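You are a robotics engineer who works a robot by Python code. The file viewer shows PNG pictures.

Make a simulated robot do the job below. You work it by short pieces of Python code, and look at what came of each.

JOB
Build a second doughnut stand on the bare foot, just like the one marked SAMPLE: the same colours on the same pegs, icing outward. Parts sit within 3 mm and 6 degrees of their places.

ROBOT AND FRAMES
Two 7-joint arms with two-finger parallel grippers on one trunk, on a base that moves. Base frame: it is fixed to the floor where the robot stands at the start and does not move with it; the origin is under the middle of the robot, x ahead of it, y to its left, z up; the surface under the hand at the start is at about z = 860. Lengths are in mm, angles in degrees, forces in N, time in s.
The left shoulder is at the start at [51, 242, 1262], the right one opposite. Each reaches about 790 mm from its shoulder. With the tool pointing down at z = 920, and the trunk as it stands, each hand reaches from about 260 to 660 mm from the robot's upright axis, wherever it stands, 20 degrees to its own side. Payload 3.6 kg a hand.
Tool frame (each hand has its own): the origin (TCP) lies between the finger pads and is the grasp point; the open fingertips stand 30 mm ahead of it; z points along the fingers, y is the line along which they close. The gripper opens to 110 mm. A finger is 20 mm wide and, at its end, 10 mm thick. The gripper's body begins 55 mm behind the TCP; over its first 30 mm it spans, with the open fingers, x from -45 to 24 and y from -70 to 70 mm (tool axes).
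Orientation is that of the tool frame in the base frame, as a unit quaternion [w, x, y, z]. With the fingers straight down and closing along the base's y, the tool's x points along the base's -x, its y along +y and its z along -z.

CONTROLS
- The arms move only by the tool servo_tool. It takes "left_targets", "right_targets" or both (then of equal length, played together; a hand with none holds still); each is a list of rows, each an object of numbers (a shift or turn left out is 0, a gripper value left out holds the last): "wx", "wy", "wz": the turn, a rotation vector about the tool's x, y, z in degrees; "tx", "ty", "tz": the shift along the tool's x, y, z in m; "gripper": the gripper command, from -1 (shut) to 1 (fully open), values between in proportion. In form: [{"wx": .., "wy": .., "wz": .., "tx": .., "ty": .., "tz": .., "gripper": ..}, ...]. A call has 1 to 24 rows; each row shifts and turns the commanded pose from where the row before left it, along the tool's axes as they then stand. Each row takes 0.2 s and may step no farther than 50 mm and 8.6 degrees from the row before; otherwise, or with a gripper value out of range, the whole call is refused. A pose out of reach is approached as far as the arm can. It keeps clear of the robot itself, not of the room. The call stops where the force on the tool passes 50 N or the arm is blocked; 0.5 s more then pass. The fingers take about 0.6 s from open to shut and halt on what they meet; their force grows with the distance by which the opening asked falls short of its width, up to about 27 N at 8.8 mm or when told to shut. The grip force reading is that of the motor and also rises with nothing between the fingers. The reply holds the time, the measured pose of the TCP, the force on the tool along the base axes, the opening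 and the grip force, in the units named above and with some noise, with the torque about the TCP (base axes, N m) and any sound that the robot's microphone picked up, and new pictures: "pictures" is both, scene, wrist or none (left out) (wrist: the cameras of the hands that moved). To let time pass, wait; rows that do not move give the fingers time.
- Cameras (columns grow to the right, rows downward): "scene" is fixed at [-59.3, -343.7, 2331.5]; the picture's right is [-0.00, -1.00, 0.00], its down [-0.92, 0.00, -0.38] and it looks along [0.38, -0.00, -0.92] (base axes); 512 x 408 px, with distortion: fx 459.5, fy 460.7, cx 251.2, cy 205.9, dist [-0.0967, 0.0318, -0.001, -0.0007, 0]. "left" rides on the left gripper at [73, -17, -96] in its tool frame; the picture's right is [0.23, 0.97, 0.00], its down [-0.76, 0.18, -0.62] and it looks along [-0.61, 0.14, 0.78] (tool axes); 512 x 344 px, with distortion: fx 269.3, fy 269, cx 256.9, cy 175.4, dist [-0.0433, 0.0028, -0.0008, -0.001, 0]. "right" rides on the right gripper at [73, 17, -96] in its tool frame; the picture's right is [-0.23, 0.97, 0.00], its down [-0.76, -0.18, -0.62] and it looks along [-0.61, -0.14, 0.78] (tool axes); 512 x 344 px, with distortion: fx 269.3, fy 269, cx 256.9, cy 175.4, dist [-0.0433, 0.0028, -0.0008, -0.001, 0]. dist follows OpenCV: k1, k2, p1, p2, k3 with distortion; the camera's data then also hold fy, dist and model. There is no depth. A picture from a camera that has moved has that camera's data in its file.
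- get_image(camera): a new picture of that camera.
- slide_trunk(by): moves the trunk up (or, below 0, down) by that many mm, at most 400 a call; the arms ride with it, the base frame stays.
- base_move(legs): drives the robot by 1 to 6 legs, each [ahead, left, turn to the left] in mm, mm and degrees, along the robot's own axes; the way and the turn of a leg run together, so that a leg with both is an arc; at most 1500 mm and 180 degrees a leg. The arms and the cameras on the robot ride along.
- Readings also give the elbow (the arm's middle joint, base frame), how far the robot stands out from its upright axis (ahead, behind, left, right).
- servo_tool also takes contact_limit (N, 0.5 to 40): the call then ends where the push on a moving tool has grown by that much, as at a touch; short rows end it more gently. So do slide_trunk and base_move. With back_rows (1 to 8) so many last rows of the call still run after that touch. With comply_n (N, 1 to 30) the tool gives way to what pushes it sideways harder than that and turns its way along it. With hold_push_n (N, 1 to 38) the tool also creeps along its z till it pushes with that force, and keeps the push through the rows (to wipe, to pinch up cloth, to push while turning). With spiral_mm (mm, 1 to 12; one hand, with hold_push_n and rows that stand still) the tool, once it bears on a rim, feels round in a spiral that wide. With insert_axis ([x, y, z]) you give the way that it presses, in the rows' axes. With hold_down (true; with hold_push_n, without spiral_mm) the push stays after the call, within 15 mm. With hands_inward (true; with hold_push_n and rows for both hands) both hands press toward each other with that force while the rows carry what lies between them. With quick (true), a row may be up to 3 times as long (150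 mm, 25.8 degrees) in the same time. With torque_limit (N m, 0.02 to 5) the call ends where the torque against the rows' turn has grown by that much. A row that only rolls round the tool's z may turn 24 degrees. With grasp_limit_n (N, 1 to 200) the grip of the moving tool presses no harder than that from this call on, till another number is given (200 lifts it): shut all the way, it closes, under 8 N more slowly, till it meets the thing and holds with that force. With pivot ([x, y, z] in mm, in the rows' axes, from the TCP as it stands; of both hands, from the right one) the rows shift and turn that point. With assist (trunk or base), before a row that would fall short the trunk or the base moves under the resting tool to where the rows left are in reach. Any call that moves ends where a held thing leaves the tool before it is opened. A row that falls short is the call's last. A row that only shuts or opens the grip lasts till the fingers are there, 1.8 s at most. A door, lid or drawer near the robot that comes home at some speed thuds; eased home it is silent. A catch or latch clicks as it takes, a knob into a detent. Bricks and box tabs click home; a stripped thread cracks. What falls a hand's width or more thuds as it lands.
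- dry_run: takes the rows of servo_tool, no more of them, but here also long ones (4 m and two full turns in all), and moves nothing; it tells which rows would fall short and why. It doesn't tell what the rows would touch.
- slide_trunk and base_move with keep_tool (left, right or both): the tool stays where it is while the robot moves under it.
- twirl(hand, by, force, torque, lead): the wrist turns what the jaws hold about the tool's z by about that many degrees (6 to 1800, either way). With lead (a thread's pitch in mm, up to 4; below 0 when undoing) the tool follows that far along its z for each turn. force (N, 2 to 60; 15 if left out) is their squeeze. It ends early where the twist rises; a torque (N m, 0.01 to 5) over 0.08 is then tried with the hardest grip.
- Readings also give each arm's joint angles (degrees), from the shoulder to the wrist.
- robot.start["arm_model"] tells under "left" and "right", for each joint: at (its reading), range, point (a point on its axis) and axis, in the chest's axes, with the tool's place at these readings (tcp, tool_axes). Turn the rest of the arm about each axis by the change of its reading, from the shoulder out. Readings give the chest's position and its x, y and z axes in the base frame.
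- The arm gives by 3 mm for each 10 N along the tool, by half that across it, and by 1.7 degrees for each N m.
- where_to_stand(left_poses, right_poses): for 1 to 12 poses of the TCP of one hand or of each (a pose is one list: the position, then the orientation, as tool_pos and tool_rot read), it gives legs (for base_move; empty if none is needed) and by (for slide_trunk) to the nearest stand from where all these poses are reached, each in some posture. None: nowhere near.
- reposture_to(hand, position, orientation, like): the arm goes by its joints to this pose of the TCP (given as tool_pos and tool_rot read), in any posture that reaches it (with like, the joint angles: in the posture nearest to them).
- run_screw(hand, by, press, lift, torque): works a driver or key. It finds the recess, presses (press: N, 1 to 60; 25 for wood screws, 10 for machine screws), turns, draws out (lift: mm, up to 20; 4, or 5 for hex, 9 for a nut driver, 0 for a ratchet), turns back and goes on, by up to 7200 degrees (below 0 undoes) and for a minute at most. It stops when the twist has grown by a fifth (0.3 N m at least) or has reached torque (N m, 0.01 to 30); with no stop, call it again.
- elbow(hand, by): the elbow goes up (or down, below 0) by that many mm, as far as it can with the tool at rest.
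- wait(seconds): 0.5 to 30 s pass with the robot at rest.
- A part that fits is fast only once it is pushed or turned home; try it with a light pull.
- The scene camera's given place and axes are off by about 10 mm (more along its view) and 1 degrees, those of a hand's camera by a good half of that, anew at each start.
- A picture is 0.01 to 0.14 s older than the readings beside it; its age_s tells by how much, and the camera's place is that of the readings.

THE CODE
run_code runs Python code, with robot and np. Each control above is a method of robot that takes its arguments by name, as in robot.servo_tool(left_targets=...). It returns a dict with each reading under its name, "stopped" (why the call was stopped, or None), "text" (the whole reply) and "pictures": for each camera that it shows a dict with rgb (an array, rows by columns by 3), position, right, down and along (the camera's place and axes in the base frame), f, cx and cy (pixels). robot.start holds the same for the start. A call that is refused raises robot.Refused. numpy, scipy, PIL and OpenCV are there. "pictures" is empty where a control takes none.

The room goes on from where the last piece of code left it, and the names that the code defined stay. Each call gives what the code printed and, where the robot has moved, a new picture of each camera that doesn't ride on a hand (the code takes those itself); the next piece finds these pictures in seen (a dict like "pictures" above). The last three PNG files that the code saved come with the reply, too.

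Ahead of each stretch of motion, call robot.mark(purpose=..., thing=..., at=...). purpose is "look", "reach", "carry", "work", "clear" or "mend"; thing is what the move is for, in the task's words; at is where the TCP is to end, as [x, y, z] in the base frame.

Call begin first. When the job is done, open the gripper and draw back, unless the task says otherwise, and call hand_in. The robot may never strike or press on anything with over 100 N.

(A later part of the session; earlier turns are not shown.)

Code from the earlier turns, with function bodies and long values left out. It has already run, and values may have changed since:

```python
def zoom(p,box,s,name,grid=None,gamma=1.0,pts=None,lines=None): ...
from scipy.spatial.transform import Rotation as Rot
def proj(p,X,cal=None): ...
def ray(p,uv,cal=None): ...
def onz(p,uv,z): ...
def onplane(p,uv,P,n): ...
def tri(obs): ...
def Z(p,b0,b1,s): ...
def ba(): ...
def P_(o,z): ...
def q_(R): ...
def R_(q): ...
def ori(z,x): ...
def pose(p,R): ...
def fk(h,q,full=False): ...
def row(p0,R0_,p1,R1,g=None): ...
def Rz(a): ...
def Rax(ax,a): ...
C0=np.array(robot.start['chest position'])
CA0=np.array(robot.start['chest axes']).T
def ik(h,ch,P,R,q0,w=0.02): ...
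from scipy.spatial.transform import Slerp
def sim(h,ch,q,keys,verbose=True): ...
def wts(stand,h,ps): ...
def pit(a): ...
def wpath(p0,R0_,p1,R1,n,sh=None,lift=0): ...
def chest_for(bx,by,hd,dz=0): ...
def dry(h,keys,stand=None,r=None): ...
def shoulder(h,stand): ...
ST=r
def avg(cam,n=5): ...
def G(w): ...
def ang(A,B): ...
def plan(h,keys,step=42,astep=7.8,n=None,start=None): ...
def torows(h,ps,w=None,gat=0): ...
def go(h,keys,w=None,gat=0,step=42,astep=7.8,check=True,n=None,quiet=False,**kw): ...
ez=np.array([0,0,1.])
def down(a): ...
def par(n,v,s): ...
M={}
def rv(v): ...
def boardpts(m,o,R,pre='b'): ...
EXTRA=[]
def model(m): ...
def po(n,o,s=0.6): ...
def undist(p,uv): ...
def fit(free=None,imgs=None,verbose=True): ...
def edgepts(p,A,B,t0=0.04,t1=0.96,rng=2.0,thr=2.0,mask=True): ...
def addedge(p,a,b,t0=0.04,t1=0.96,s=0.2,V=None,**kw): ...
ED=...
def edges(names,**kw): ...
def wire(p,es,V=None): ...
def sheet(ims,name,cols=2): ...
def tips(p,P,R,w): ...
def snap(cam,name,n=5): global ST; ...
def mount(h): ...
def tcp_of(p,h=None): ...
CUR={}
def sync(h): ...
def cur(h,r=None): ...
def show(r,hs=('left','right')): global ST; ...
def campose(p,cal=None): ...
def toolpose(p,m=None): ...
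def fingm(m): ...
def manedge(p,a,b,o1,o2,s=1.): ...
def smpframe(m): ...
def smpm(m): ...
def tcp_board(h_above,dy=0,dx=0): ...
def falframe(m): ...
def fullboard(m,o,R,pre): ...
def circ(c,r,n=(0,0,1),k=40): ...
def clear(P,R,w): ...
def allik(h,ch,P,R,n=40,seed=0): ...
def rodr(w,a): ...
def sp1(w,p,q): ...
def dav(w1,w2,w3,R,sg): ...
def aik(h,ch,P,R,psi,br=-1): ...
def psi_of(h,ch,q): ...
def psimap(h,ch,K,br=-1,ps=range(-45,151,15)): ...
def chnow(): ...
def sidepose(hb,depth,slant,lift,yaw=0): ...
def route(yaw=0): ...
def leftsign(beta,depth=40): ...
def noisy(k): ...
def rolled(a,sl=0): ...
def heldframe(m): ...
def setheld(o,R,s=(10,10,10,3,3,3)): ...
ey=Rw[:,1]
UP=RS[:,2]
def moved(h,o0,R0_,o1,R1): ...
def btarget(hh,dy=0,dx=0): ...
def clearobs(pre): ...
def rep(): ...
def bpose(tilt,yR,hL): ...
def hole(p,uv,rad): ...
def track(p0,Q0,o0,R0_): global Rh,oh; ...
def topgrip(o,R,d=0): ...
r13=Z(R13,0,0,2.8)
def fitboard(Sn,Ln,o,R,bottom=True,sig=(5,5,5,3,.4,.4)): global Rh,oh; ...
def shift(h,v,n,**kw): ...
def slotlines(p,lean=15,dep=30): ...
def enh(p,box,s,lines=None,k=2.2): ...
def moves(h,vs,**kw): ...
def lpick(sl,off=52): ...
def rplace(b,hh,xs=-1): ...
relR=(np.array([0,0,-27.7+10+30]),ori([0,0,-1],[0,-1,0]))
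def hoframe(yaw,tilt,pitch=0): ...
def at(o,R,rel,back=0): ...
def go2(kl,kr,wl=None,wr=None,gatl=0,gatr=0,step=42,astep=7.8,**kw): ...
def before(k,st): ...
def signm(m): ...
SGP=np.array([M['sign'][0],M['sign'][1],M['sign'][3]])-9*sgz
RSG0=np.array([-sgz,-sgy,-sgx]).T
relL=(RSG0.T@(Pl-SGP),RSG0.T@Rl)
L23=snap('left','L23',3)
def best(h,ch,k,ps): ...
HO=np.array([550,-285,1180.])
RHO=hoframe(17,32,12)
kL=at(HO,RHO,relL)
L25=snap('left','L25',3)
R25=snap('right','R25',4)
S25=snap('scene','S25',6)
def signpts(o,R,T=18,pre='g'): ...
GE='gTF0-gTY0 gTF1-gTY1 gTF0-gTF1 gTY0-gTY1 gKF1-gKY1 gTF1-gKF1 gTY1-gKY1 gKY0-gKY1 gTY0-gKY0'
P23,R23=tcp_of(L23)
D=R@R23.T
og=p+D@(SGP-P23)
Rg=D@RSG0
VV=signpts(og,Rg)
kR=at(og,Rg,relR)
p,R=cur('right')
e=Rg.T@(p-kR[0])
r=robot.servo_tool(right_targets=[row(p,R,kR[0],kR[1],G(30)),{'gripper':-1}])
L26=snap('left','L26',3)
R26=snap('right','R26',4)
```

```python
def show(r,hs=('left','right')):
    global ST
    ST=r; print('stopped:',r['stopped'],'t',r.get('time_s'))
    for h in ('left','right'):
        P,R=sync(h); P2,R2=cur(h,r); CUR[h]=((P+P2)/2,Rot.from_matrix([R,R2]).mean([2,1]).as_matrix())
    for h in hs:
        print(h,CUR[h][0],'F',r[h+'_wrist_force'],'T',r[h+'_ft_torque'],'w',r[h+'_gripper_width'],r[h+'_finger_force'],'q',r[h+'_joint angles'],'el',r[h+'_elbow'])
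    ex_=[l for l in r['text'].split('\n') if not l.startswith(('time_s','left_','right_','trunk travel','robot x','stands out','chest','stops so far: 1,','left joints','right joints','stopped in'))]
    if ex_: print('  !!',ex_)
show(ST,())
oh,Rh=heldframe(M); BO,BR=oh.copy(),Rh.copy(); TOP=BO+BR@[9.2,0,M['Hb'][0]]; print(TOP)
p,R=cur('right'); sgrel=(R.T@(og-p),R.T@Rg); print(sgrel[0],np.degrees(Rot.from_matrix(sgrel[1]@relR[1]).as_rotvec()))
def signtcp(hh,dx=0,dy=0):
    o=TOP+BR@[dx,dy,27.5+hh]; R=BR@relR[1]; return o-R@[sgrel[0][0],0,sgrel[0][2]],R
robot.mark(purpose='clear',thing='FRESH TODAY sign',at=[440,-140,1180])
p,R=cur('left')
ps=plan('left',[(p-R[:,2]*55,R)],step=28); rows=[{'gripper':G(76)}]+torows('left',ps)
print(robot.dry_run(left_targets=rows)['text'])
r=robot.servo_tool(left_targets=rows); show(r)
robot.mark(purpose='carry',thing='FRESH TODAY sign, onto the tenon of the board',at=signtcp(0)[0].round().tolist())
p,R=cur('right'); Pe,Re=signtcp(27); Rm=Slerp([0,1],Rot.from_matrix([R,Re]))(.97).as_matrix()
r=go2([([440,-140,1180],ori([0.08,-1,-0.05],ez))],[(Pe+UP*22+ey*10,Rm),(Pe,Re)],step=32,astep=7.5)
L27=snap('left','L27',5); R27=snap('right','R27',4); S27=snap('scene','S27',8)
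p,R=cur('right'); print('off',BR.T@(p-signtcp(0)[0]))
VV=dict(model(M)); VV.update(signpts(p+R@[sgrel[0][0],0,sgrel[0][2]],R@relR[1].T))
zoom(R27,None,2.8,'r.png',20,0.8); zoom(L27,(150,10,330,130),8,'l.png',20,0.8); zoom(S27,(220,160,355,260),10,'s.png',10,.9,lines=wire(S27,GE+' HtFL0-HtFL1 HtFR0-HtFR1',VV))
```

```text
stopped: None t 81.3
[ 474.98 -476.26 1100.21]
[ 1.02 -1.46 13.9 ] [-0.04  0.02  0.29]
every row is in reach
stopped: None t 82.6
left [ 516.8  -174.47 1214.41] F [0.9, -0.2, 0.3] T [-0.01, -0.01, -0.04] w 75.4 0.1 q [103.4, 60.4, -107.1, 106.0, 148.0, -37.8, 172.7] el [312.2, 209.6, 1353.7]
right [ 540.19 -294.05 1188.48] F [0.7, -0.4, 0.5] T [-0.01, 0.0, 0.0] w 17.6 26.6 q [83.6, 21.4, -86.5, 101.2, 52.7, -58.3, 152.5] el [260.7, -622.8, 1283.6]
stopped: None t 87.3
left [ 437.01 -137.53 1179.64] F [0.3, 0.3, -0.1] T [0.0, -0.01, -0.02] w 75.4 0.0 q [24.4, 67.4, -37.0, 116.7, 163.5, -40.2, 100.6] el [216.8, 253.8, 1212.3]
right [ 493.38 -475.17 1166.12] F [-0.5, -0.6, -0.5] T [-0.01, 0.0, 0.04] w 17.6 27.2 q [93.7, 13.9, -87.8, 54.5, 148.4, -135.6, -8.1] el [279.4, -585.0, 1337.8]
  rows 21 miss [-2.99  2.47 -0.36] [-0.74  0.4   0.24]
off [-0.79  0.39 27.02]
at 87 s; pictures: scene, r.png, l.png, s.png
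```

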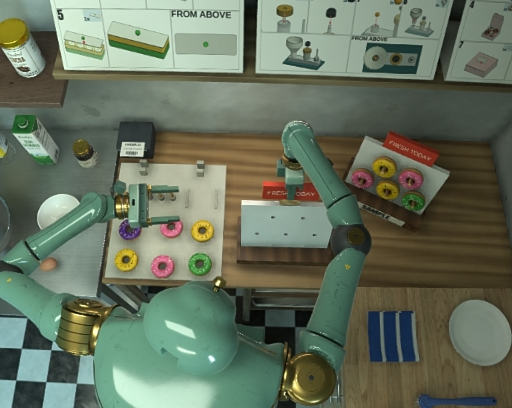

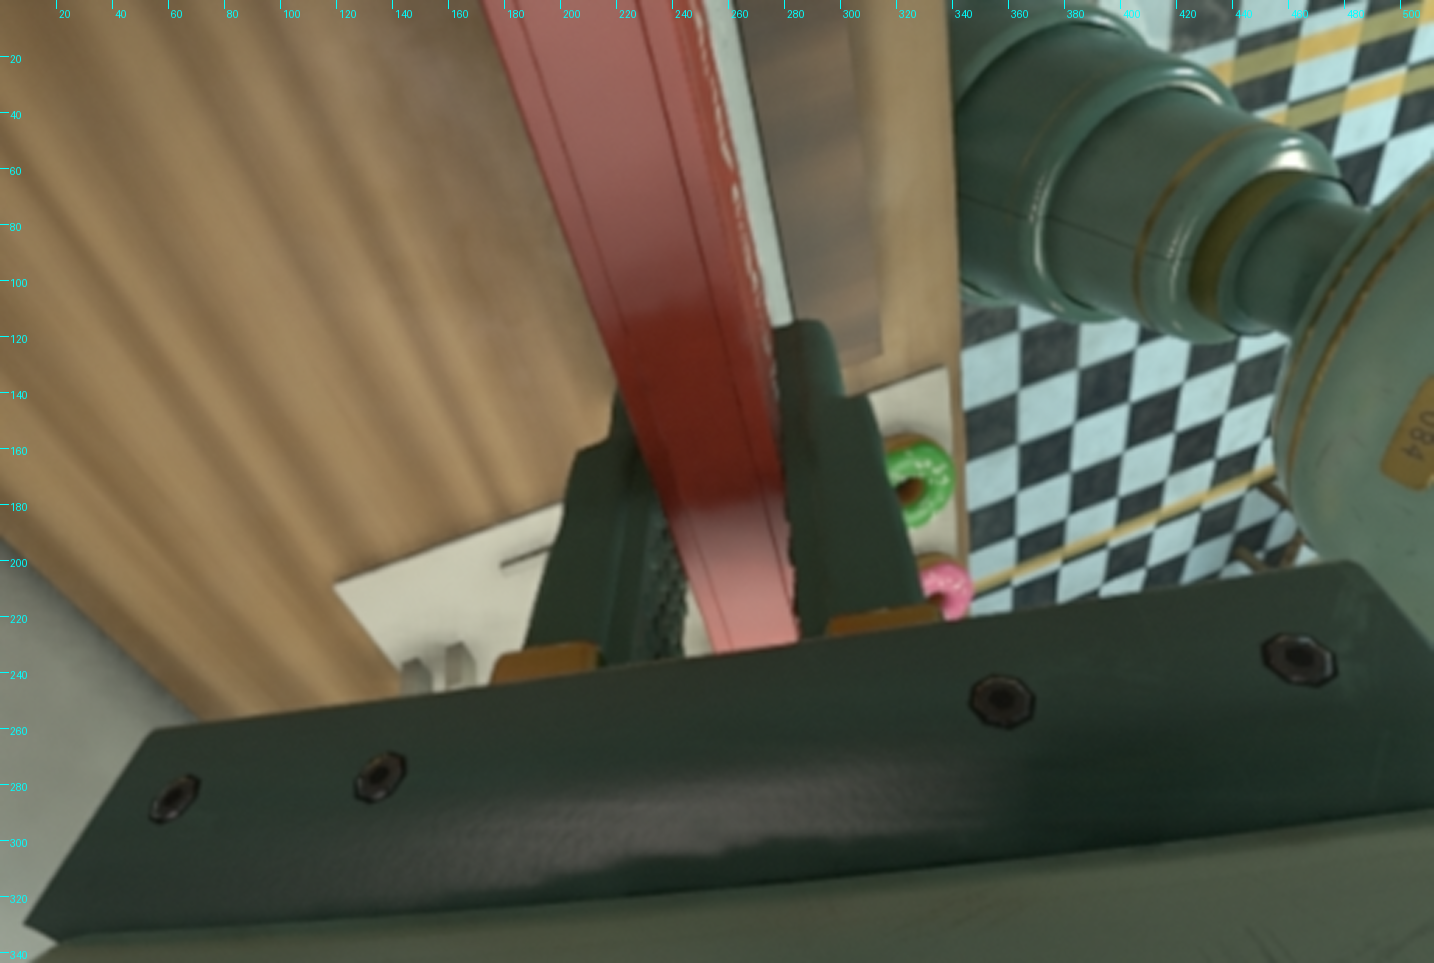

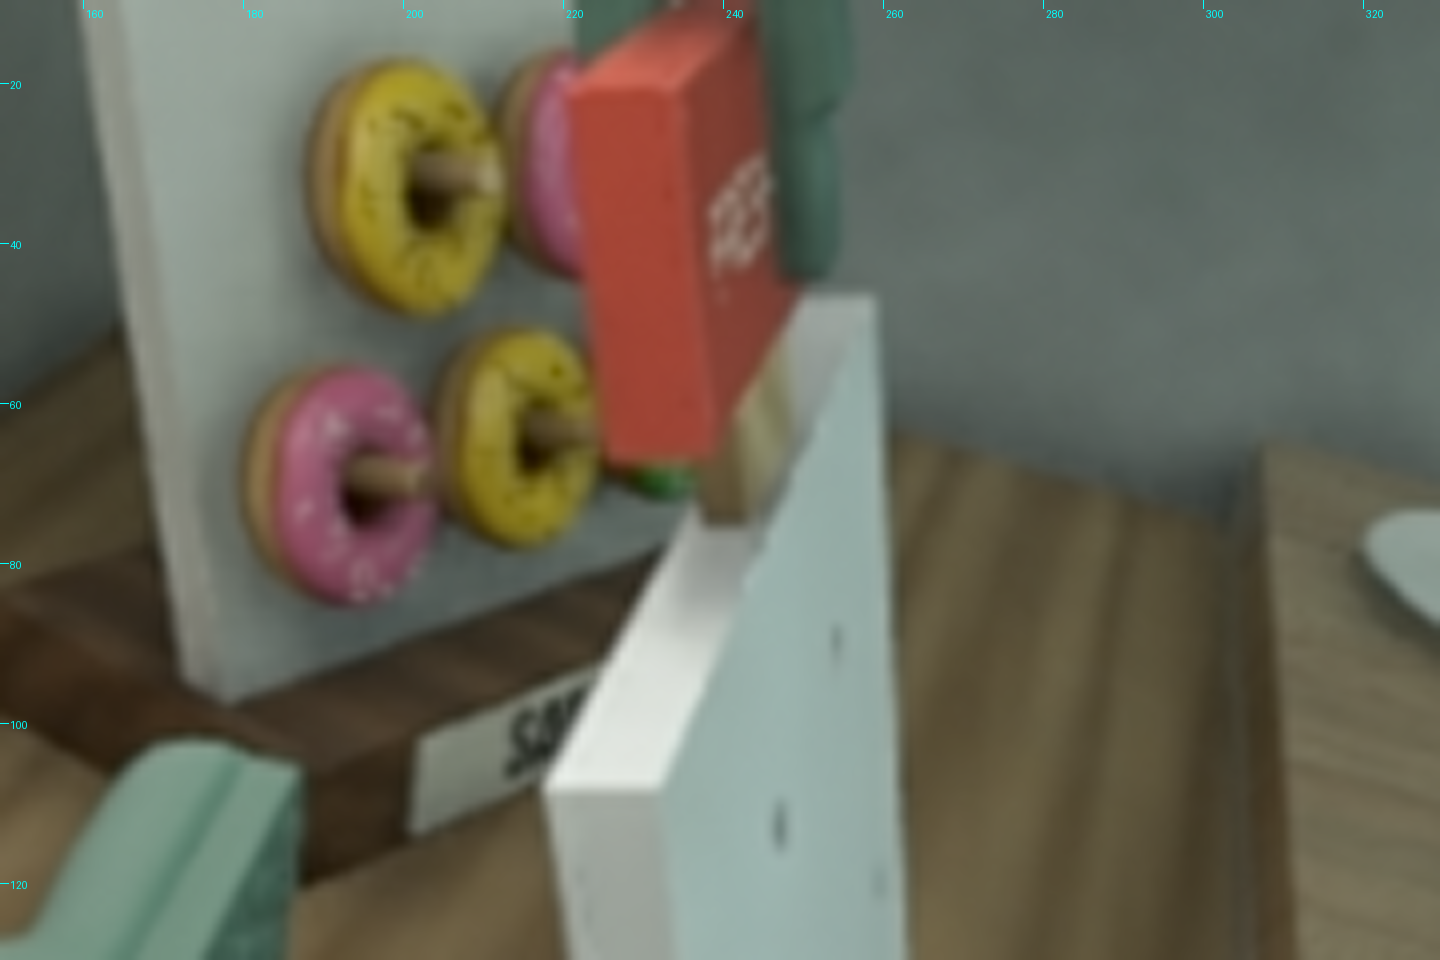

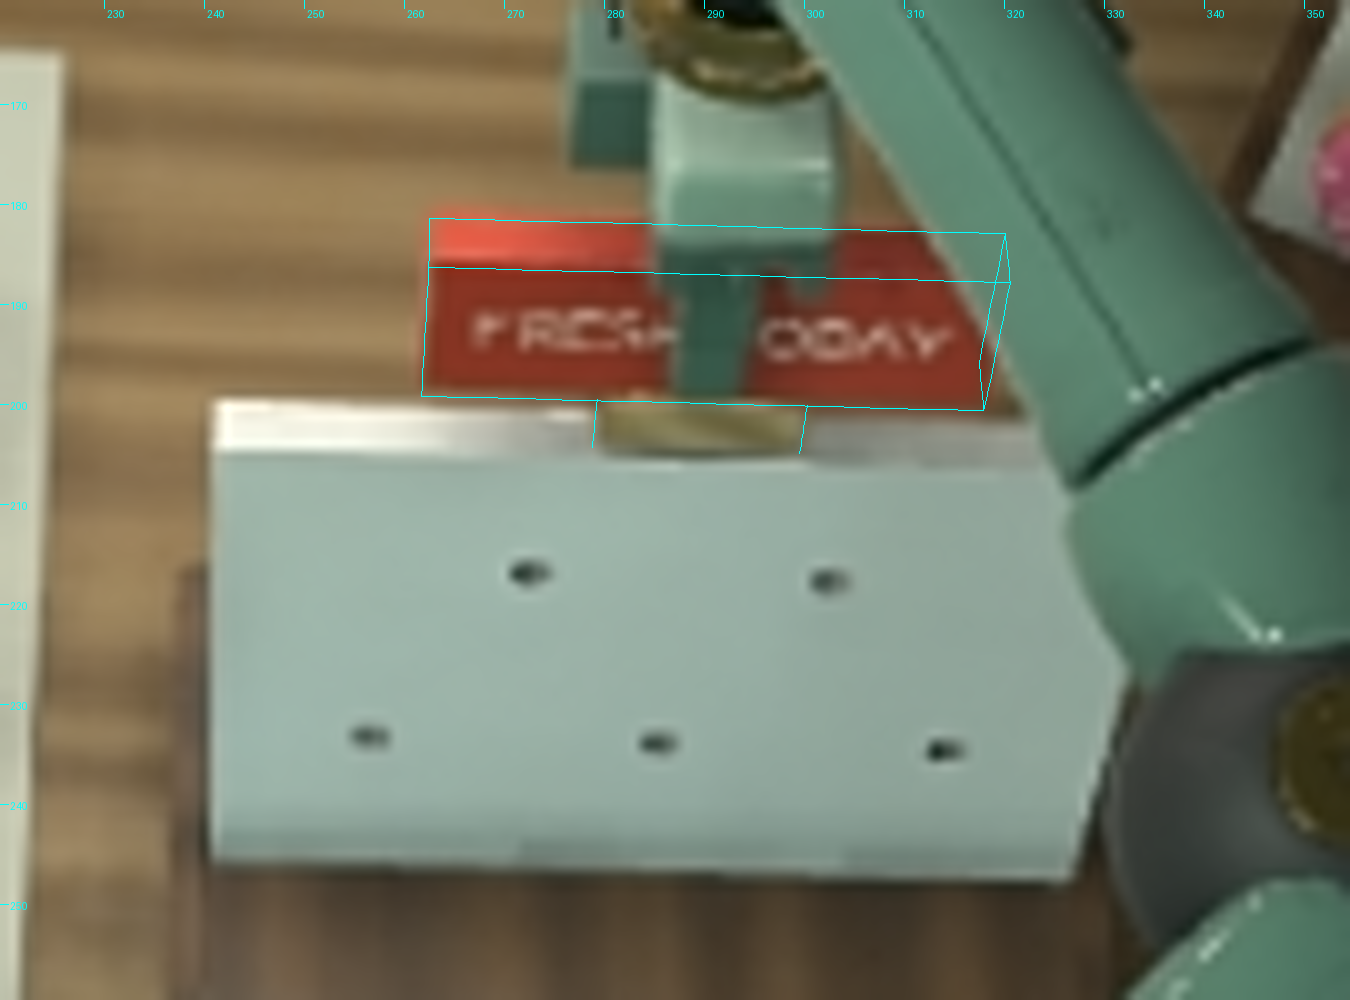

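```python
par('gsg',[0,0,27,0,0,0],[2,2,3,.7,.4,.4])
def gm(m):
    o,R=heldframe(m); T=o+R@[9.2,0,m['Hb'][0]]; Q=R@rv(m['gsg'][3:]); return signpts(T+R@m['gsg'][:3]+Q[:,2]*27.5,Q)
EXTRA.append(gm); noisy('L27')
l27=Z(L27,150,10,8); s27=Z(S27,220,160,10); V=model(M)
for k,o in [('HBL1',l27(545,790)),('HFL1',l27(661,789)),('HFR1',l27(875,294)),('HtFL0',l27(748,524)),('HtBL0',l27(701,526)),('gKF0',l27(607,459)),('gTF0',l27(713,457)),('gKF1',l27(568,92)),('gTF1',l27(682,90)),('gTY0',l27(802,287)),('Hh1',l27(780,825)),('Hh2',l27(837,641))]: po(k,o,.6)
for k in ('Hh1','Hh2','Hh3','Hh4','Hh5'): po(k,(S27,hole(S27,proj(S27,V[k]),2)[0]),.3)
fit(['gsg','n_L27'],['L27','S27'],False)
ED['L27']='HBL1-HBR1:.02:.3 HBL0-HBL1:.88:.99 HFR0-HFR1:.4:.95 gKF0-gKF1 gKF0-gTF0 gTF0-gTY0 gKF1-gKY1:.02:.3'
ED['S27']='gTF0-gTF1 gTY0-gTY1:.05:.55 gKF1-gKY1:.02:.33 HBL0-HBL1:.2:.95 HFR0-HFR1:.18:.45 HBL1-HBR1:.02:.24 HtFL0-HtFL1:.2:.8 HtFR0-HtFR1:.2:.8'
edges(['L27','S27']); fit(['gsg','n_L27','held','n_R21'],['L27','S27','R21','S20'])
zoom(L27,(190,0,290,130),8,'l.png',20,0.8,lines=wire(L27,'HBL1-HBR1 HFL1-HFR1 gKF0-gKF1 gKF0-gTF0 gTF0-gTY0 HtFL0-HtFL1 HtBL0-HtBL1 HtFL0-HtFR0'))
```

```text
no edge L27 gKF1 gKY1
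no edge S27 gTY0 gTY1
  pt HtFL0 R21 [-0.36 -1.38]
  pt HtBL1 R21 [-0.01  1.11]
  pt gTY0 L27 [ 4.3  -6.31]
  edge S27 HtFR0 HtFR1 [0.58 1.21]
cost 41.4 123
gsg [ 0.11 -0.1  27.89  0.81 -0.22  0.2 ] +- [0.48 0.67 0.66 0.44 0.29 0.3 ]
n_L27 [ 0.5   0.09 -0.03 -0.04  0.11  0.04] +- [0.4  0.42 0.48 0.06 0.05 0.07]
held [ 401.12 -474.75  878.96   -0.04    1.24   -0.06] +- [0.34 0.29 0.45 0.08 0.12 0.07]
n_R21 [ 0.38 -0.47  0.19  0.08  0.09 -0.04] +- [0.36 0.35 0.42 0.05 0.05 0.06]
at 87 s; pictures: l.png
```

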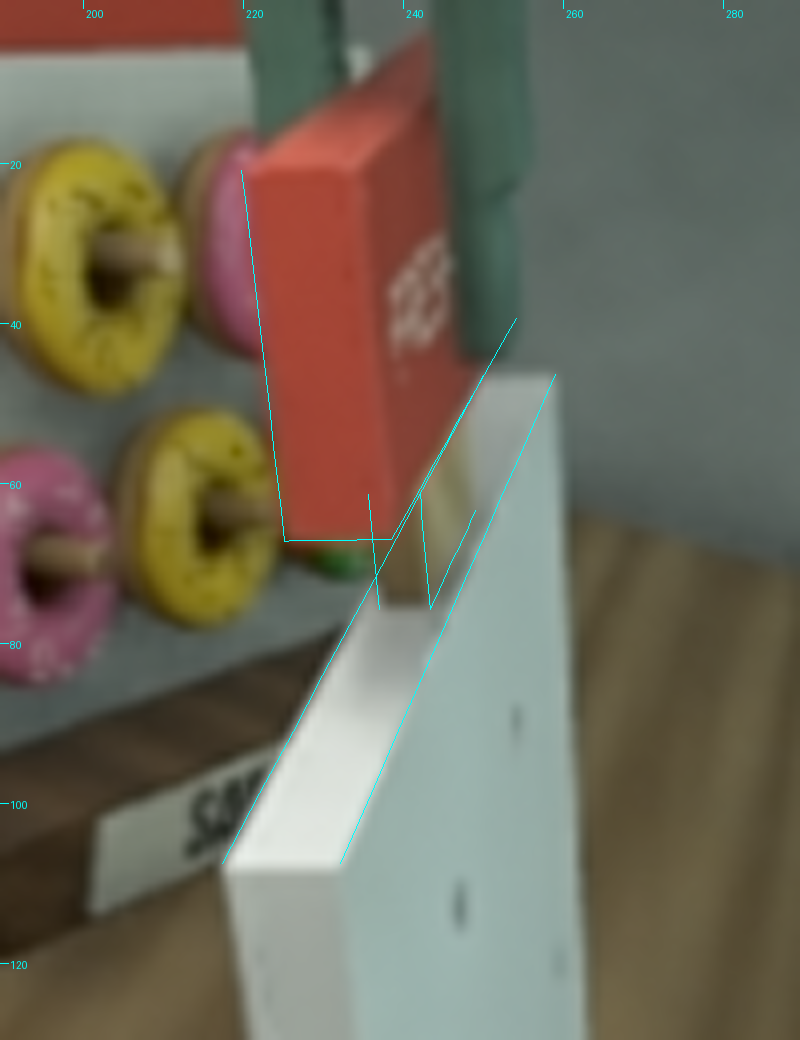

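```python
BO,BR=heldframe(M); BO=BO.copy(); bIN,bY,bUP=BR.T; p27=cur('right')[0].copy()
r=moves('right',[-bUP*4+bIN*0.3]+[-bUP*4]*7,contact_limit=6)
print('sign height',27.9+(cur('right')[0]-p27)@bUP,BR.T@(cur('right')[0]-p27))
L28=snap('left','L28',3); zoom(L28,(190,0,290,130),7,'l.png',20,0.8)
```

```text
stopped: stopped in row 8 (right hand): the force on the tool changed by as much as was asked; the commanded pose now lies on the row's line, as far along as the tool got t 89.7
right [ 487.08 -474.28 1139.26] F [1.1, -0.3, -0.5] T [-0.02, 0.01, 0.02] w 17.6 26.5 q [90.4, 15.5, -87.1, 58.3, 143.6, -132.0, -8.8] el [275.6, -595.6, 1320.5]
  moved [  0.84   0.76 -27.58] F [ 1.2  -0.28 -0.2 ] at [  5.41   1.41 245.42]
sign height 0.347394785939251 [  1.44   0.79 -27.55]
at 90 s; pictures: scene, l.png
```

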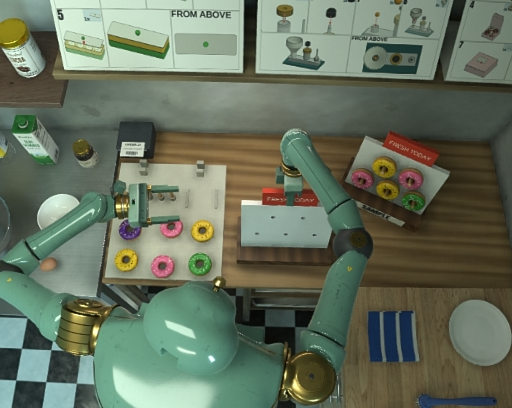

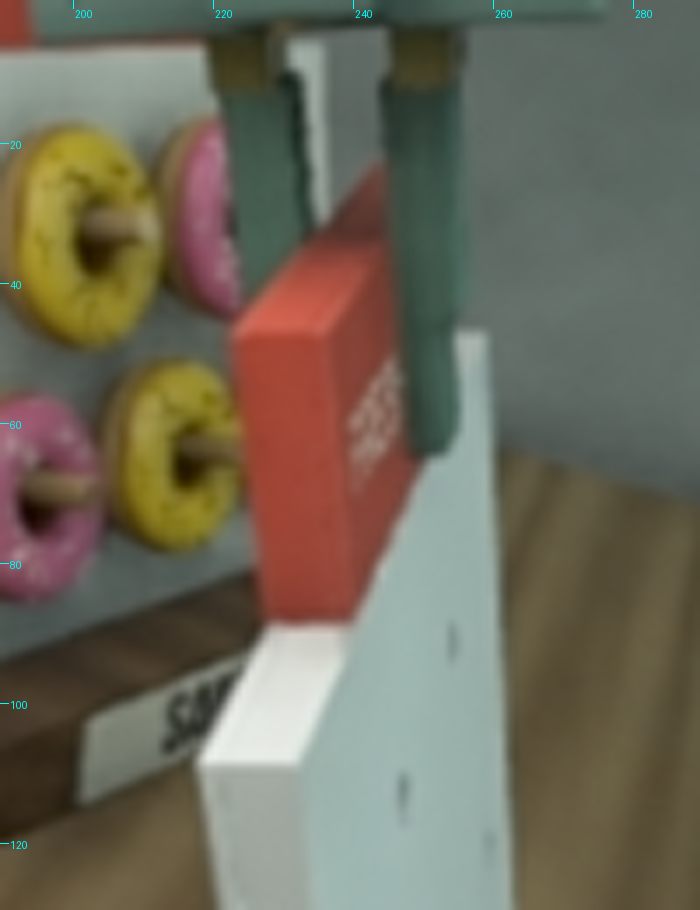

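```python
robot.mark(purpose='work',thing='FRESH TODAY sign, press home',at=cur('right')[0].round().tolist())
r=moves('right',[-bUP*2.5]*5,contact_limit=20)
r=moves('right',[bUP*2.5]*2+[0*bUP]*3)
print('sign height',27.9+(cur('right')[0]-p27)@bUP)
L29=snap('left','L29',3); sheet([zoom(q,(200,30,280,130),7,None,20,0.8) for q in (L28,L29)],'l.png')
```

```text
stopped: stopped in row 5 (right hand): the force on the tool changed by as much as was asked; the commanded pose now lies on the row's line, as far along as the tool got t 91.3
right [ 486.51 -475.26 1138.03] F [0.8, -0.7, 1.2] T [0.02, -0.01, 0.0] w 17.6 26.9 q [90.3, 15.7, -86.9, 58.3, 143.5, -131.9, -9.1] el [276.2, -598.1, 1320.0]
  moved [-0.2  -0.99 -1.33] F [ 0.48 -0.68  1.37] at [  5.2    0.42 244.1 ]
stopped: None t 92.3
right [ 488.21 -474.61 1143.44] F [0.4, 0.5, -0.2] T [0.01, -0.01, 0.03] w 17.6 27.1 q [90.9, 15.4, -87.1, 57.9, 144.4, -132.5, -8.8] el [277.3, -599.2, 1326.7]
  moved [0.23 0.68 5.66] F [ 0.43  0.51 -0.09] at [  5.43   1.1  249.75]
sign height 4.67710087119686
at 92 s; pictures: scene, l.png
```

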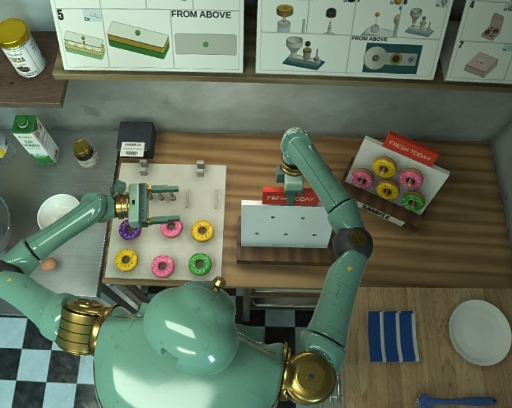

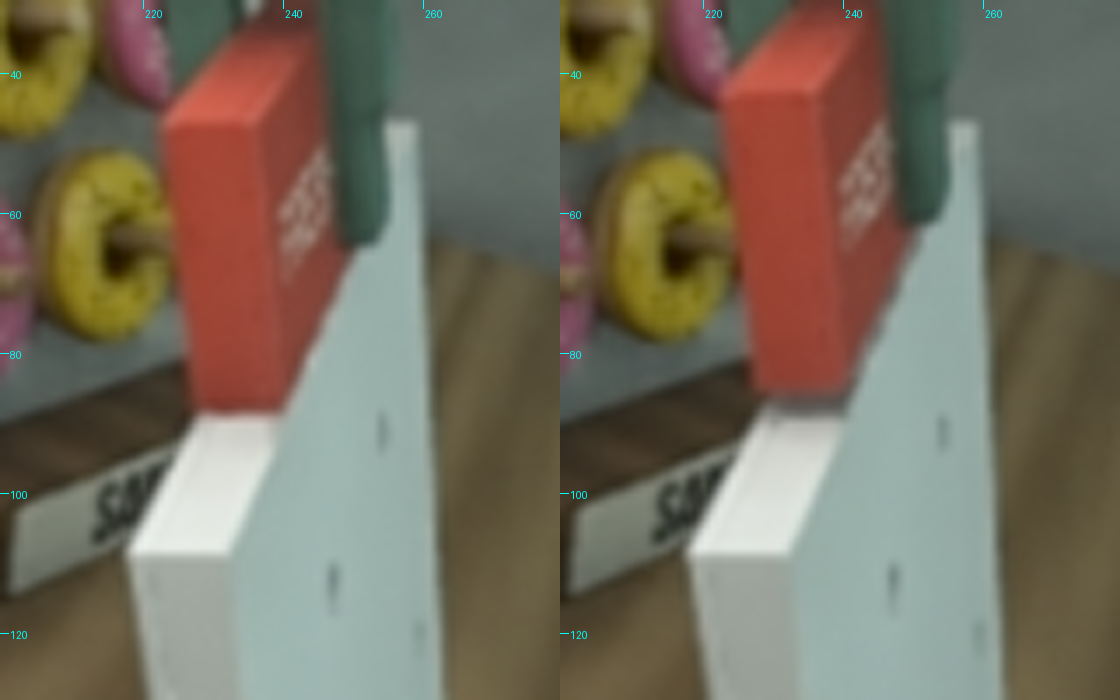

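```python
r=moves('right',[-bUP*3]*6,contact_limit=20)
robot.mark(purpose='clear',thing='FRESH TODAY sign',at=[470,-330,1230])
r=robot.servo_tool(right_targets=[{'gripper':G(40)}]); show(r,('right',))
print('paper',P_(r13(1408,160),20),'orange',P_(r13(1135,570),40),'stool',P_(Z(R27,0,0,2.8)(1262,482),0))
def chest_for(bx,by,hd,dz=0):
    dx=np.interp(dz,[-300,-250,-200,-150,-50,0,68],[115,90,65,45,12,0,-13])
    return Rz(hd)@(C0+np.array([dx,0,dz]))+np.array([bx,by,0]), Rz(hd)@Rax([0,1,0],np.degrees(dx/346))@CA0
V=model(M); HOLE={i:V['Hh%d'%i] for i in range(1,6)}; print(HOLE)
RPK=ori(-ez,-ey); RIN=ori(bIN,-bY)
KP=[('pg1',[596,62,935],RPK),('pg5',[591,-98,935],RPK),('pg5up',[591,-98,1000],RPK),('dY1',[363,40,898],RPK),('dG',[348,-202,898],RPK),('dGup',[348,-202,980],RPK),('dP',[345,-78,898],RPK),('dPup',[345,-78,980],RPK)]+[('h%d_%d'%(i,d),HOLE[i]-bIN*d,RIN) for i,d in ((3,33),(3,100),(5,33),(5,100),(1,100),(2,33))]
res=[]
for bx in (-140,-100,-60,-20):
  for by in (40,100,160):
    for hd in (-20,-10,0,10):
      for dz in (-250,-180,-110):
        ch=chest_for(bx,by,hd,dz); ms=[]
        for k in KP:
            o=[aik('right',ch,k[1],k[2],p) for p in (30,50,70)]; m=[-99 if x is None else min(x[1],abs(x[0][5])-15,x[0][3]-25) for x in o]; ms.append(sorted(m)[1])
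            if ms[-1]<-50: break
        res.append((min(ms),bx,by,hd,dz,KP[int(np.argmin(ms))][0]))
res.sort(reverse=True)
for x in res[:12]: print(round(x[0]),x[1:],shoulder('right',x[1:5]).round())
psimap('right',chest_for(*res[0][1:5]),KP)
```

```text
stopped: stopped in row 6 (right hand): the force on the tool changed by as much as was asked; the commanded pose now lies on the row's line, as far along as the tool got t 94.0
right [ 484.77 -473.85 1137.63] F [-0.2, -0.3, -1.2] T [0.0, -0.05, 0.06] w 17.6 27.5 q [90.3, 15.9, -87.0, 58.9, 143.5, -131.7, -8.8] el [277.1, -597.0, 1319.1]
  moved [-1.83  0.69 -6.5 ] F [ 0.12 -0.3  -1.21] at [  3.6    1.79 243.25]
stopped: None t 94.7
right [ 485.75 -473.18 1138.81] F [0.7, -0.3, 0.0] T [0.0, 0.02, 0.01] w 40.7 0.1 q [90.4, 15.7, -87.0, 58.6, 143.6, -131.8, -8.8] el [275.8, -596.8, 1319.6]
paper [-1199.56   425.03    20.  ] orange [-692.88 1585.55   40.  ] stool [-1082.41  1089.2      0.  ]
{1: array([ 452.05, -430.77, 1050.46]), 2: array([ 450.11, -520.5 , 1050.56]), 3: array([ 429.25, -385.48,  968.78]), 4: array([ 427.31, -475.21,  968.89]), 5: array([ 425.37, -564.95,  968.99])}
-99 (-20, 160, 10, -110, 'dY1') [ 104.  -63. 1150.]
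-99 (-20, 160, 10, -180, 'pg1') [ 129.  -59. 1078.]
-99 (-20, 160, 10, -250, 'pg1') [ 161.  -53. 1007.]
-99 (-20, 160, 0, -110, 'dY1') [  63.  -82. 1150.]
-99 (-20, 160, 0, -180, 'pg5up') [  88.  -82. 1078.]
-99 (-20, 160, 0, -250, 'pg1') [ 121.  -82. 1007.]
-99 (-20, 160, -10, -110, 'dGup') [  20.  -92. 1150.]
-99 (-20, 160, -10, -180, 'dY1') [  45.  -97. 1078.]
-99 (-20, 160, -10, -250, 'pg5') [  77. -102. 1007.]
-99 (-20, 160, -20, -110, 'pg1') [ -24.  -95. 1150.]
-99 (-20, 160, -20, -180, 'pg1') [  -1. -104. 1078.]
-99 (-20, 160, -20, -250, 'pg1') [  30. -115. 1007.]
           -45   -30   -15     0    15    30    45    60    75    90   105   120   135   150
     pg1  -5/2     -     -     -     -     -  11/6  28/6  43/6  42/5  36/5  22/3   7/3  -5/3
     pg5   5/6     -     -     -     -     -   5/6  26/6  42/6  42/5  34/3  13/3   6/2  -2/2
   pg5up     -     -     -     -     -     -     -  13/6  33/6  32/5  28/5  12/2   4/2  -4/2
     dY1     -     -     -     -     -     -     -   9/4   9/4   9/4   9/4   9/4   0/3  -9/3
      dG     -     -     -     -     -     -     -   9/4   9/4   9/4   9/4   9/4   9/4   9/4
    dGup     -     -     -     -     -     -     - -10/6   8/4   8/4   8/4   8/4   8/4   3/2
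      dP     -     -     -     -     -     -     -   1/4   1/4   1/4   1/4   1/4   1/4   1/4
    dPup     -     -     -     -     -     -     -     -   0/4   0/4   0/4   0/4   0/4  -1/2
   h3_33   0/6  23/6  25/4  25/4  25/4  25/4  25/4  25/4  14/1   7/2  13/2  17/2  20/2  22/2
  h3_100     -     -  20/4  20/4  20/4  20/4  20/4  20/4  10/1  -3/1  -2/5   4/2   8/2  12/2
   h5_33  30/6  39/6  50/6  50/7  47/7  44/7  38/7  28/5  13/5  -6/5  -7/7   5/7  14/7  19/7
  h5_100   9/6  23/6  37/6  50/3  48/5  42/5  34/5  24/1  10/5  -7/5  -4/7   2/7  12/7  17/7
  h1_100     -     -  22/6  28/4  28/4  28/4  28/4  18/1   3/1   3/2 -14/5   4/2   4/2   5/2
   h2_33  16/6  29/6  43/6  56/4  56/4  54/1  39/1  24/1  19/2   7/5  -9/5   4/7  17/7  21/2
at 95 s; pictures: scene
```

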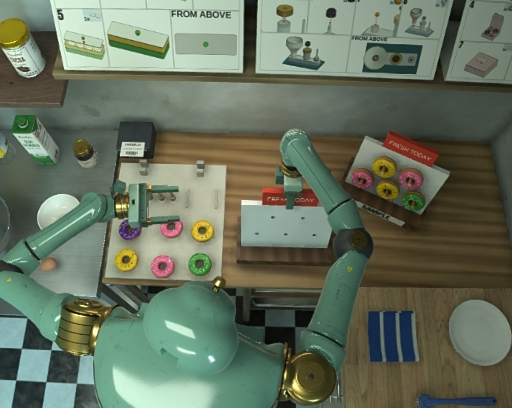

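```python
res=[]
for bx in (-120,-80,-40,0):
  for by in (40,100,160,220):
    for hd in (-30,-20,-10,0):
      for dz in (-200,-130,-60,0):
        ch=chest_for(bx,by,hd,dz); ms=[]
        for k in KP:
            o=[aik('right',ch,k[1],k[2],p) for p in ((40,55) if k[0][0]=='h' else (65,80))]; m=[-99 if x is None else min(x[1],abs(x[0][5])-15,x[0][3]-25) for x in o]; ms.append(max(m))
            if ms[-1]<-20: break
        res.append((min(ms),bx,by,hd,dz,KP[int(np.argmin(ms))][0]))
res.sort(reverse=True)
for x in res[:16]: print(round(x[0]),x[1:],shoulder('right',x[1:5]).round())
psimap('right',chest_for(*res[0][1:5]),KP)
```

```text
14 (0, 160, 0, 0, 'dPup') [  52.  -82. 1262.]
13 (0, 220, -10, -130, 'dPup') [  47.  -33. 1129.]
13 (-40, 220, 0, -130, 'dPup') [  50.  -22. 1129.]
13 (0, 160, -10, -130, 'dPup') [  47.  -93. 1129.]
12 (-40, 160, 0, -130, 'dPup') [  50.  -82. 1129.]
12 (0, 220, -10, -60, 'h5_33') [  24.  -29. 1201.]
10 (0, 100, 0, -60, 'dPup') [  67. -142. 1201.]
9 (0, 220, 0, -60, 'dPup') [  67.  -22. 1201.]
9 (0, 220, -20, -200, 'dPup') [  27.  -47. 1058.]
9 (-40, 220, -10, -200, 'dPup') [  33.  -38. 1058.]
9 (-80, 220, 0, -200, 'dPup') [  36.  -22. 1058.]
9 (-40, 160, -10, -200, 'dPup') [  33.  -98. 1058.]
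8 (-40, 160, 0, -60, 'pg1') [  27.  -82. 1201.]
8 (-80, 160, 0, -200, 'dPup') [  36.  -82. 1058.]
8 (-80, 220, 0, -130, 'pg1') [  10.  -22. 1129.]
8 (0, 160, 0, -60, 'dPup') [  67.  -82. 1201.]
           -45   -30   -15     0    15    30    45    60    75    90   105   120   135   150
     pg1  -4/2   0/2   5/2  10/2  15/2  20/2  24/2  27/2  29/2  29/2  28/2  24/3  10/3  -3/3
     pg5   5/2  11/2  17/2  24/2  31/2  37/6  43/2  47/2  50/2  51/2  40/3  24/3   8/3  -6/3
   pg5up   3/2  10/2  13/6  10/6  13/6  21/6  30/6  41/6  52/6  46/5  38/5  23/3   7/3  -6/3
     dY1 -15/2  -3/2     -     -     -   7/6  25/6  30/4  30/4  30/4  29/3  15/3   3/3  -6/3
      dG  -4/2   4/2     -     -     -   6/6  24/6  26/4  26/4  26/4  26/4   4/3   6/1  10/1
    dGup     -     -     -     -     -     -     -  19/4  19/4  19/4  18/3  19/4  19/4   8/2
      dP -13/2  -2/2     -     -     -   3/6  21/4  21/4  21/4  21/4  21/4   9/3  -1/1  -8/2
    dPup     -     -     -     -     -     -     -  13/4  13/4  13/4  13/4   7/3   4/2  -7/2
   h3_33  19/2  20/2  23/2  28/2  34/2  38/4  38/4  38/1  30/1  21/1  11/1   2/3  38/4  38/4
  h3_100  18/6  21/2  22/2  25/2  29/2  30/4  30/4  30/1  20/1  -7/7   7/3  13/3  28/3  30/4
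   h5_33  24/7  27/7  28/7  28/7  26/7  23/7  18/7  11/7   1/7 -15/5   6/5  17/7  24/7  -2/3
  h5_100  36/6  38/7  38/7  36/7  34/7  30/7  24/7  17/7   6/7 -11/5   2/5   2/3  10/3  29/7
  h1_100  11/6  29/6  32/4  32/4  32/4  32/4  32/4  29/1  16/1  20/2  23/5  30/2  31/2  29/2
   h2_33  42/6  47/2  49/7  50/7  49/7  47/7  43/7  37/7  25/7   1/5   3/5  28/7  37/7  38/7
at 95 s; pictures: none, as the robot has not moved
```

```python
stB=(-15,150,2,-50); ch=chest_for(*stB); print(shoulder('right',stB))
def RP(a): return Rax(ey,-a)@RPK       # pitched forward by a from straight down
PIT=ang(RPK,RIN); print(PIT)
def pegroute(pk,i,d=52):
    H=HOLE[i]; pre=H-bIN*d
    return [('up',np.array(pk)+[0,0,45],RPK),('a',[470,-200,1030],RP(12)),('b',[355,min(-330,pre[1]+110),max(1015,pre[2]+5)],RP(45)),('c',H-bIN*(d+42)+bY*12,RP(PIT-3)),('pre',pre,RIN)]
def backroute(i,pk):
    H=HOLE[i]; return [('o',H-bIN*100,RIN),('b',[355,min(-330,H[1]+110),max(1020,H[2]+25)],RP(45)),('a',[470,-200,1030],RP(12)),('up',np.array(pk)+[0,0,55],RPK)]
pk=[591,-98,935]
for i in (1,2,3,5):
    K=[('s',[560,-200,1100],RPK),('pk',pk,RPK)]+pegroute(pk,i)+[('in',HOLE[i]-bIN*33,RIN)]+backroute(i,[596,62,935])+[('pk',[596,62,935],RPK)]
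    print(i,dry('right',K,stB)[:150])
psimap('right',ch,K)
```

```text
[  57.18  -89.13 1210.97]
73.75935421190214
1 every row is in reach
2 every row is in reach
3 every row is in reach
5 every row is in reach
           -45   -30   -15     0    15    30    45    60    75    90   105   120   135   150
       s     -     -     -     -     -     -     -  10/6  29/6  27/5  22/5  13/3   2/2  -5/2
      pk   4/2  10/2  15/6  12/6  15/6  22/6  32/6  42/6  53/6  48/5  39/3  22/3   7/3  -7/3
      up   3/2   9/6  -2/6 -14/6  -2/6   9/6  22/6  35/6  47/6  43/5  36/5  22/3   6/3  -8/3
       a     -     -     -     -     -     -   3/6  29/6  33/4  33/4  17/3  24/2  13/2   1/2
       b     -     -   7/6  24/6  36/4  36/4  36/4  32/1  23/2  27/2  29/2  29/2 -15/5  21/2
       c  23/6  34/6  46/6  52/7  49/7  46/7  41/7  33/7  22/5   2/5  -7/5  15/7  26/7  31/7
     pre  39/6  43/7  43/7  42/7  40/7  37/7  32/7  24/7  13/7  -7/5   1/5  17/7  26/7  29/7
      in  37/7  40/7  41/7  40/7  38/7  35/7  31/7  23/7  12/7  -8/5   2/5  13/3  26/7  29/7
       o  25/6  36/6  48/6  48/7  45/7  41/7  35/7  27/7  14/5  -5/5   0/5  16/7  25/7  29/7
       b     -     -   5/6  23/6  36/4  36/4  36/4  32/1  23/2  27/2  29/2  28/2 -14/5  21/2
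       a     -     -     -     -     -     -   3/6  29/6  33/4  33/4  17/3  24/2  13/2   1/2
      up  -7/2  -1/2   4/2   9/6  12/6  19/6  28/6  32/2  34/2  35/2  33/5  22/5  11/5  -2/5
      pk  -6/2   0/2   5/2  11/2  17/2  23/2  27/2  31/2  33/2  34/2  33/2  25/3  11/3  -2/3
at 95 s; pictures: scene
```

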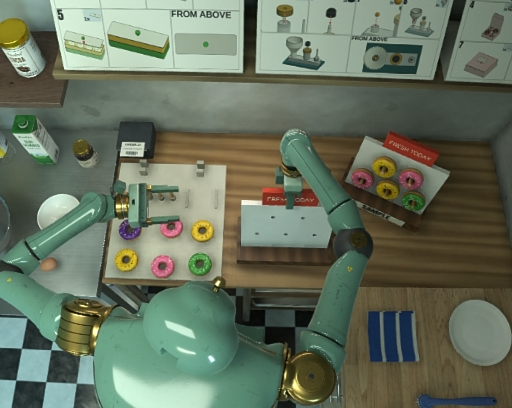

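```python
p,R=cur('right'); pl,Rl_=cur('left')
kl=(np.array([0,-233,0])+Rz(-12)@[385,150,1262],Rz(-12)@ori([0.1,-0.6,-0.8],[0,-1,0]))
r=go2([kl],[(p+bUP*42,R),(p+bUP*72+[5,0,0],Rz(-10)@RP(-3))],wr=40)
robot.mark(purpose='reach',thing='first peg',at=[596,62,930])
# arc from (0,-233,-12.1) to (-15,150,2)
d=Rz(5.05)@np.array([-15,383,0])/0.9975
r=robot.base_move(legs=[[float(d[0]),float(d[1]),14.1]]); show(r); print(r['robot x, y, heading'])
assert not r['stopped']
r=robot.slide_trunk(by=-118); show(r); print(r['chest position'],r['chest axes'],r['stands out'])
R30=snap('right','R30',4); L30=snap('left','L30',4); S30=snap('scene','S30',8)
zoom(R30,None,2.8,'r.png',20,0.9,pts=proj(R30,np.array([M['P_peg%d'%i] for i in range(1,6)]))); zoom(L30,None,2.8,'l.png',20,0.9); zoom(S30,(220,120,460,280),6,'s.png',10,.9)
```

```text
stopped: None t 96.7
left [ 408.01 -163.83 1261.65] F [-1.4, 0.6, 0.2] T [-0.03, -0.05, -0.01] w 75.4 0.0 q [94.7, 61.3, -75.4, 123.1, 133.7, -79.9, 172.5] el [313.3, 214.0, 1345.2]
right [ 512.56 -475.04 1206.2 ] F [-0.4, -0.1, -0.4] T [-0.01, -0.02, -0.01] w 40.7 0.0 q [97.3, 18.8, -84.6, 64.2, 136.9, -124.6, -1.1] el [267.5, -612.8, 1357.1]
  rows 8 miss [ 0.24  2.5  -0.35] [ 1.68 -1.5  -1.73]
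stopped: None t 100.0
left [ 364.79  311.5  1262.  ] F [-0.1, 0.5, 0.4] T [-0.01, -0.02, 0.0] w 75.4 0.1 q [94.6, 61.3, -75.3, 123.0, 133.7, -79.8, 172.4] el [180.0, 654.2, 1342.8]
right [ 540.25   34.73 1207.78] F [0.1, -0.3, 0.5] T [-0.01, 0.02, 0.01] w 40.7 0.0 q [97.3, 18.8, -84.6, 64.3, 137.0, -124.7, -1.1] el [335.6, -155.3, 1353.8]
[-13.6, 146.1, 2.1]
stopped: None t 102.0
left [ 365.24  310.56 1144.4 ] F [0.4, 0.0, -0.2] T [-0.03, -0.02, 0.01] w 75.4 0.0 q [106.8, 64.8, -83.1, 128.9, 134.1, -74.8, 172.5] el [190.2, 667.0, 1242.7]
right [ 540.07   33.19 1090.84] F [-0.5, -0.7, -0.2] T [0.03, 0.0, -0.02] w 40.7 0.0 q [103.5, 23.2, -87.4, 74.5, 138.8, -121.8, 3.1] el [358.0, -178.7, 1246.4]
[30.8, 148.3, 1213.4] [[0.9918, 0.0319, -0.1237], [-0.0322, 0.9995, -0.0001], [0.1236, 0.0041, 0.9923]] [615.0, 298.0, 576.0, 405.0]
at 102 s; pictures: scene, r.png, l.png, s.png
```

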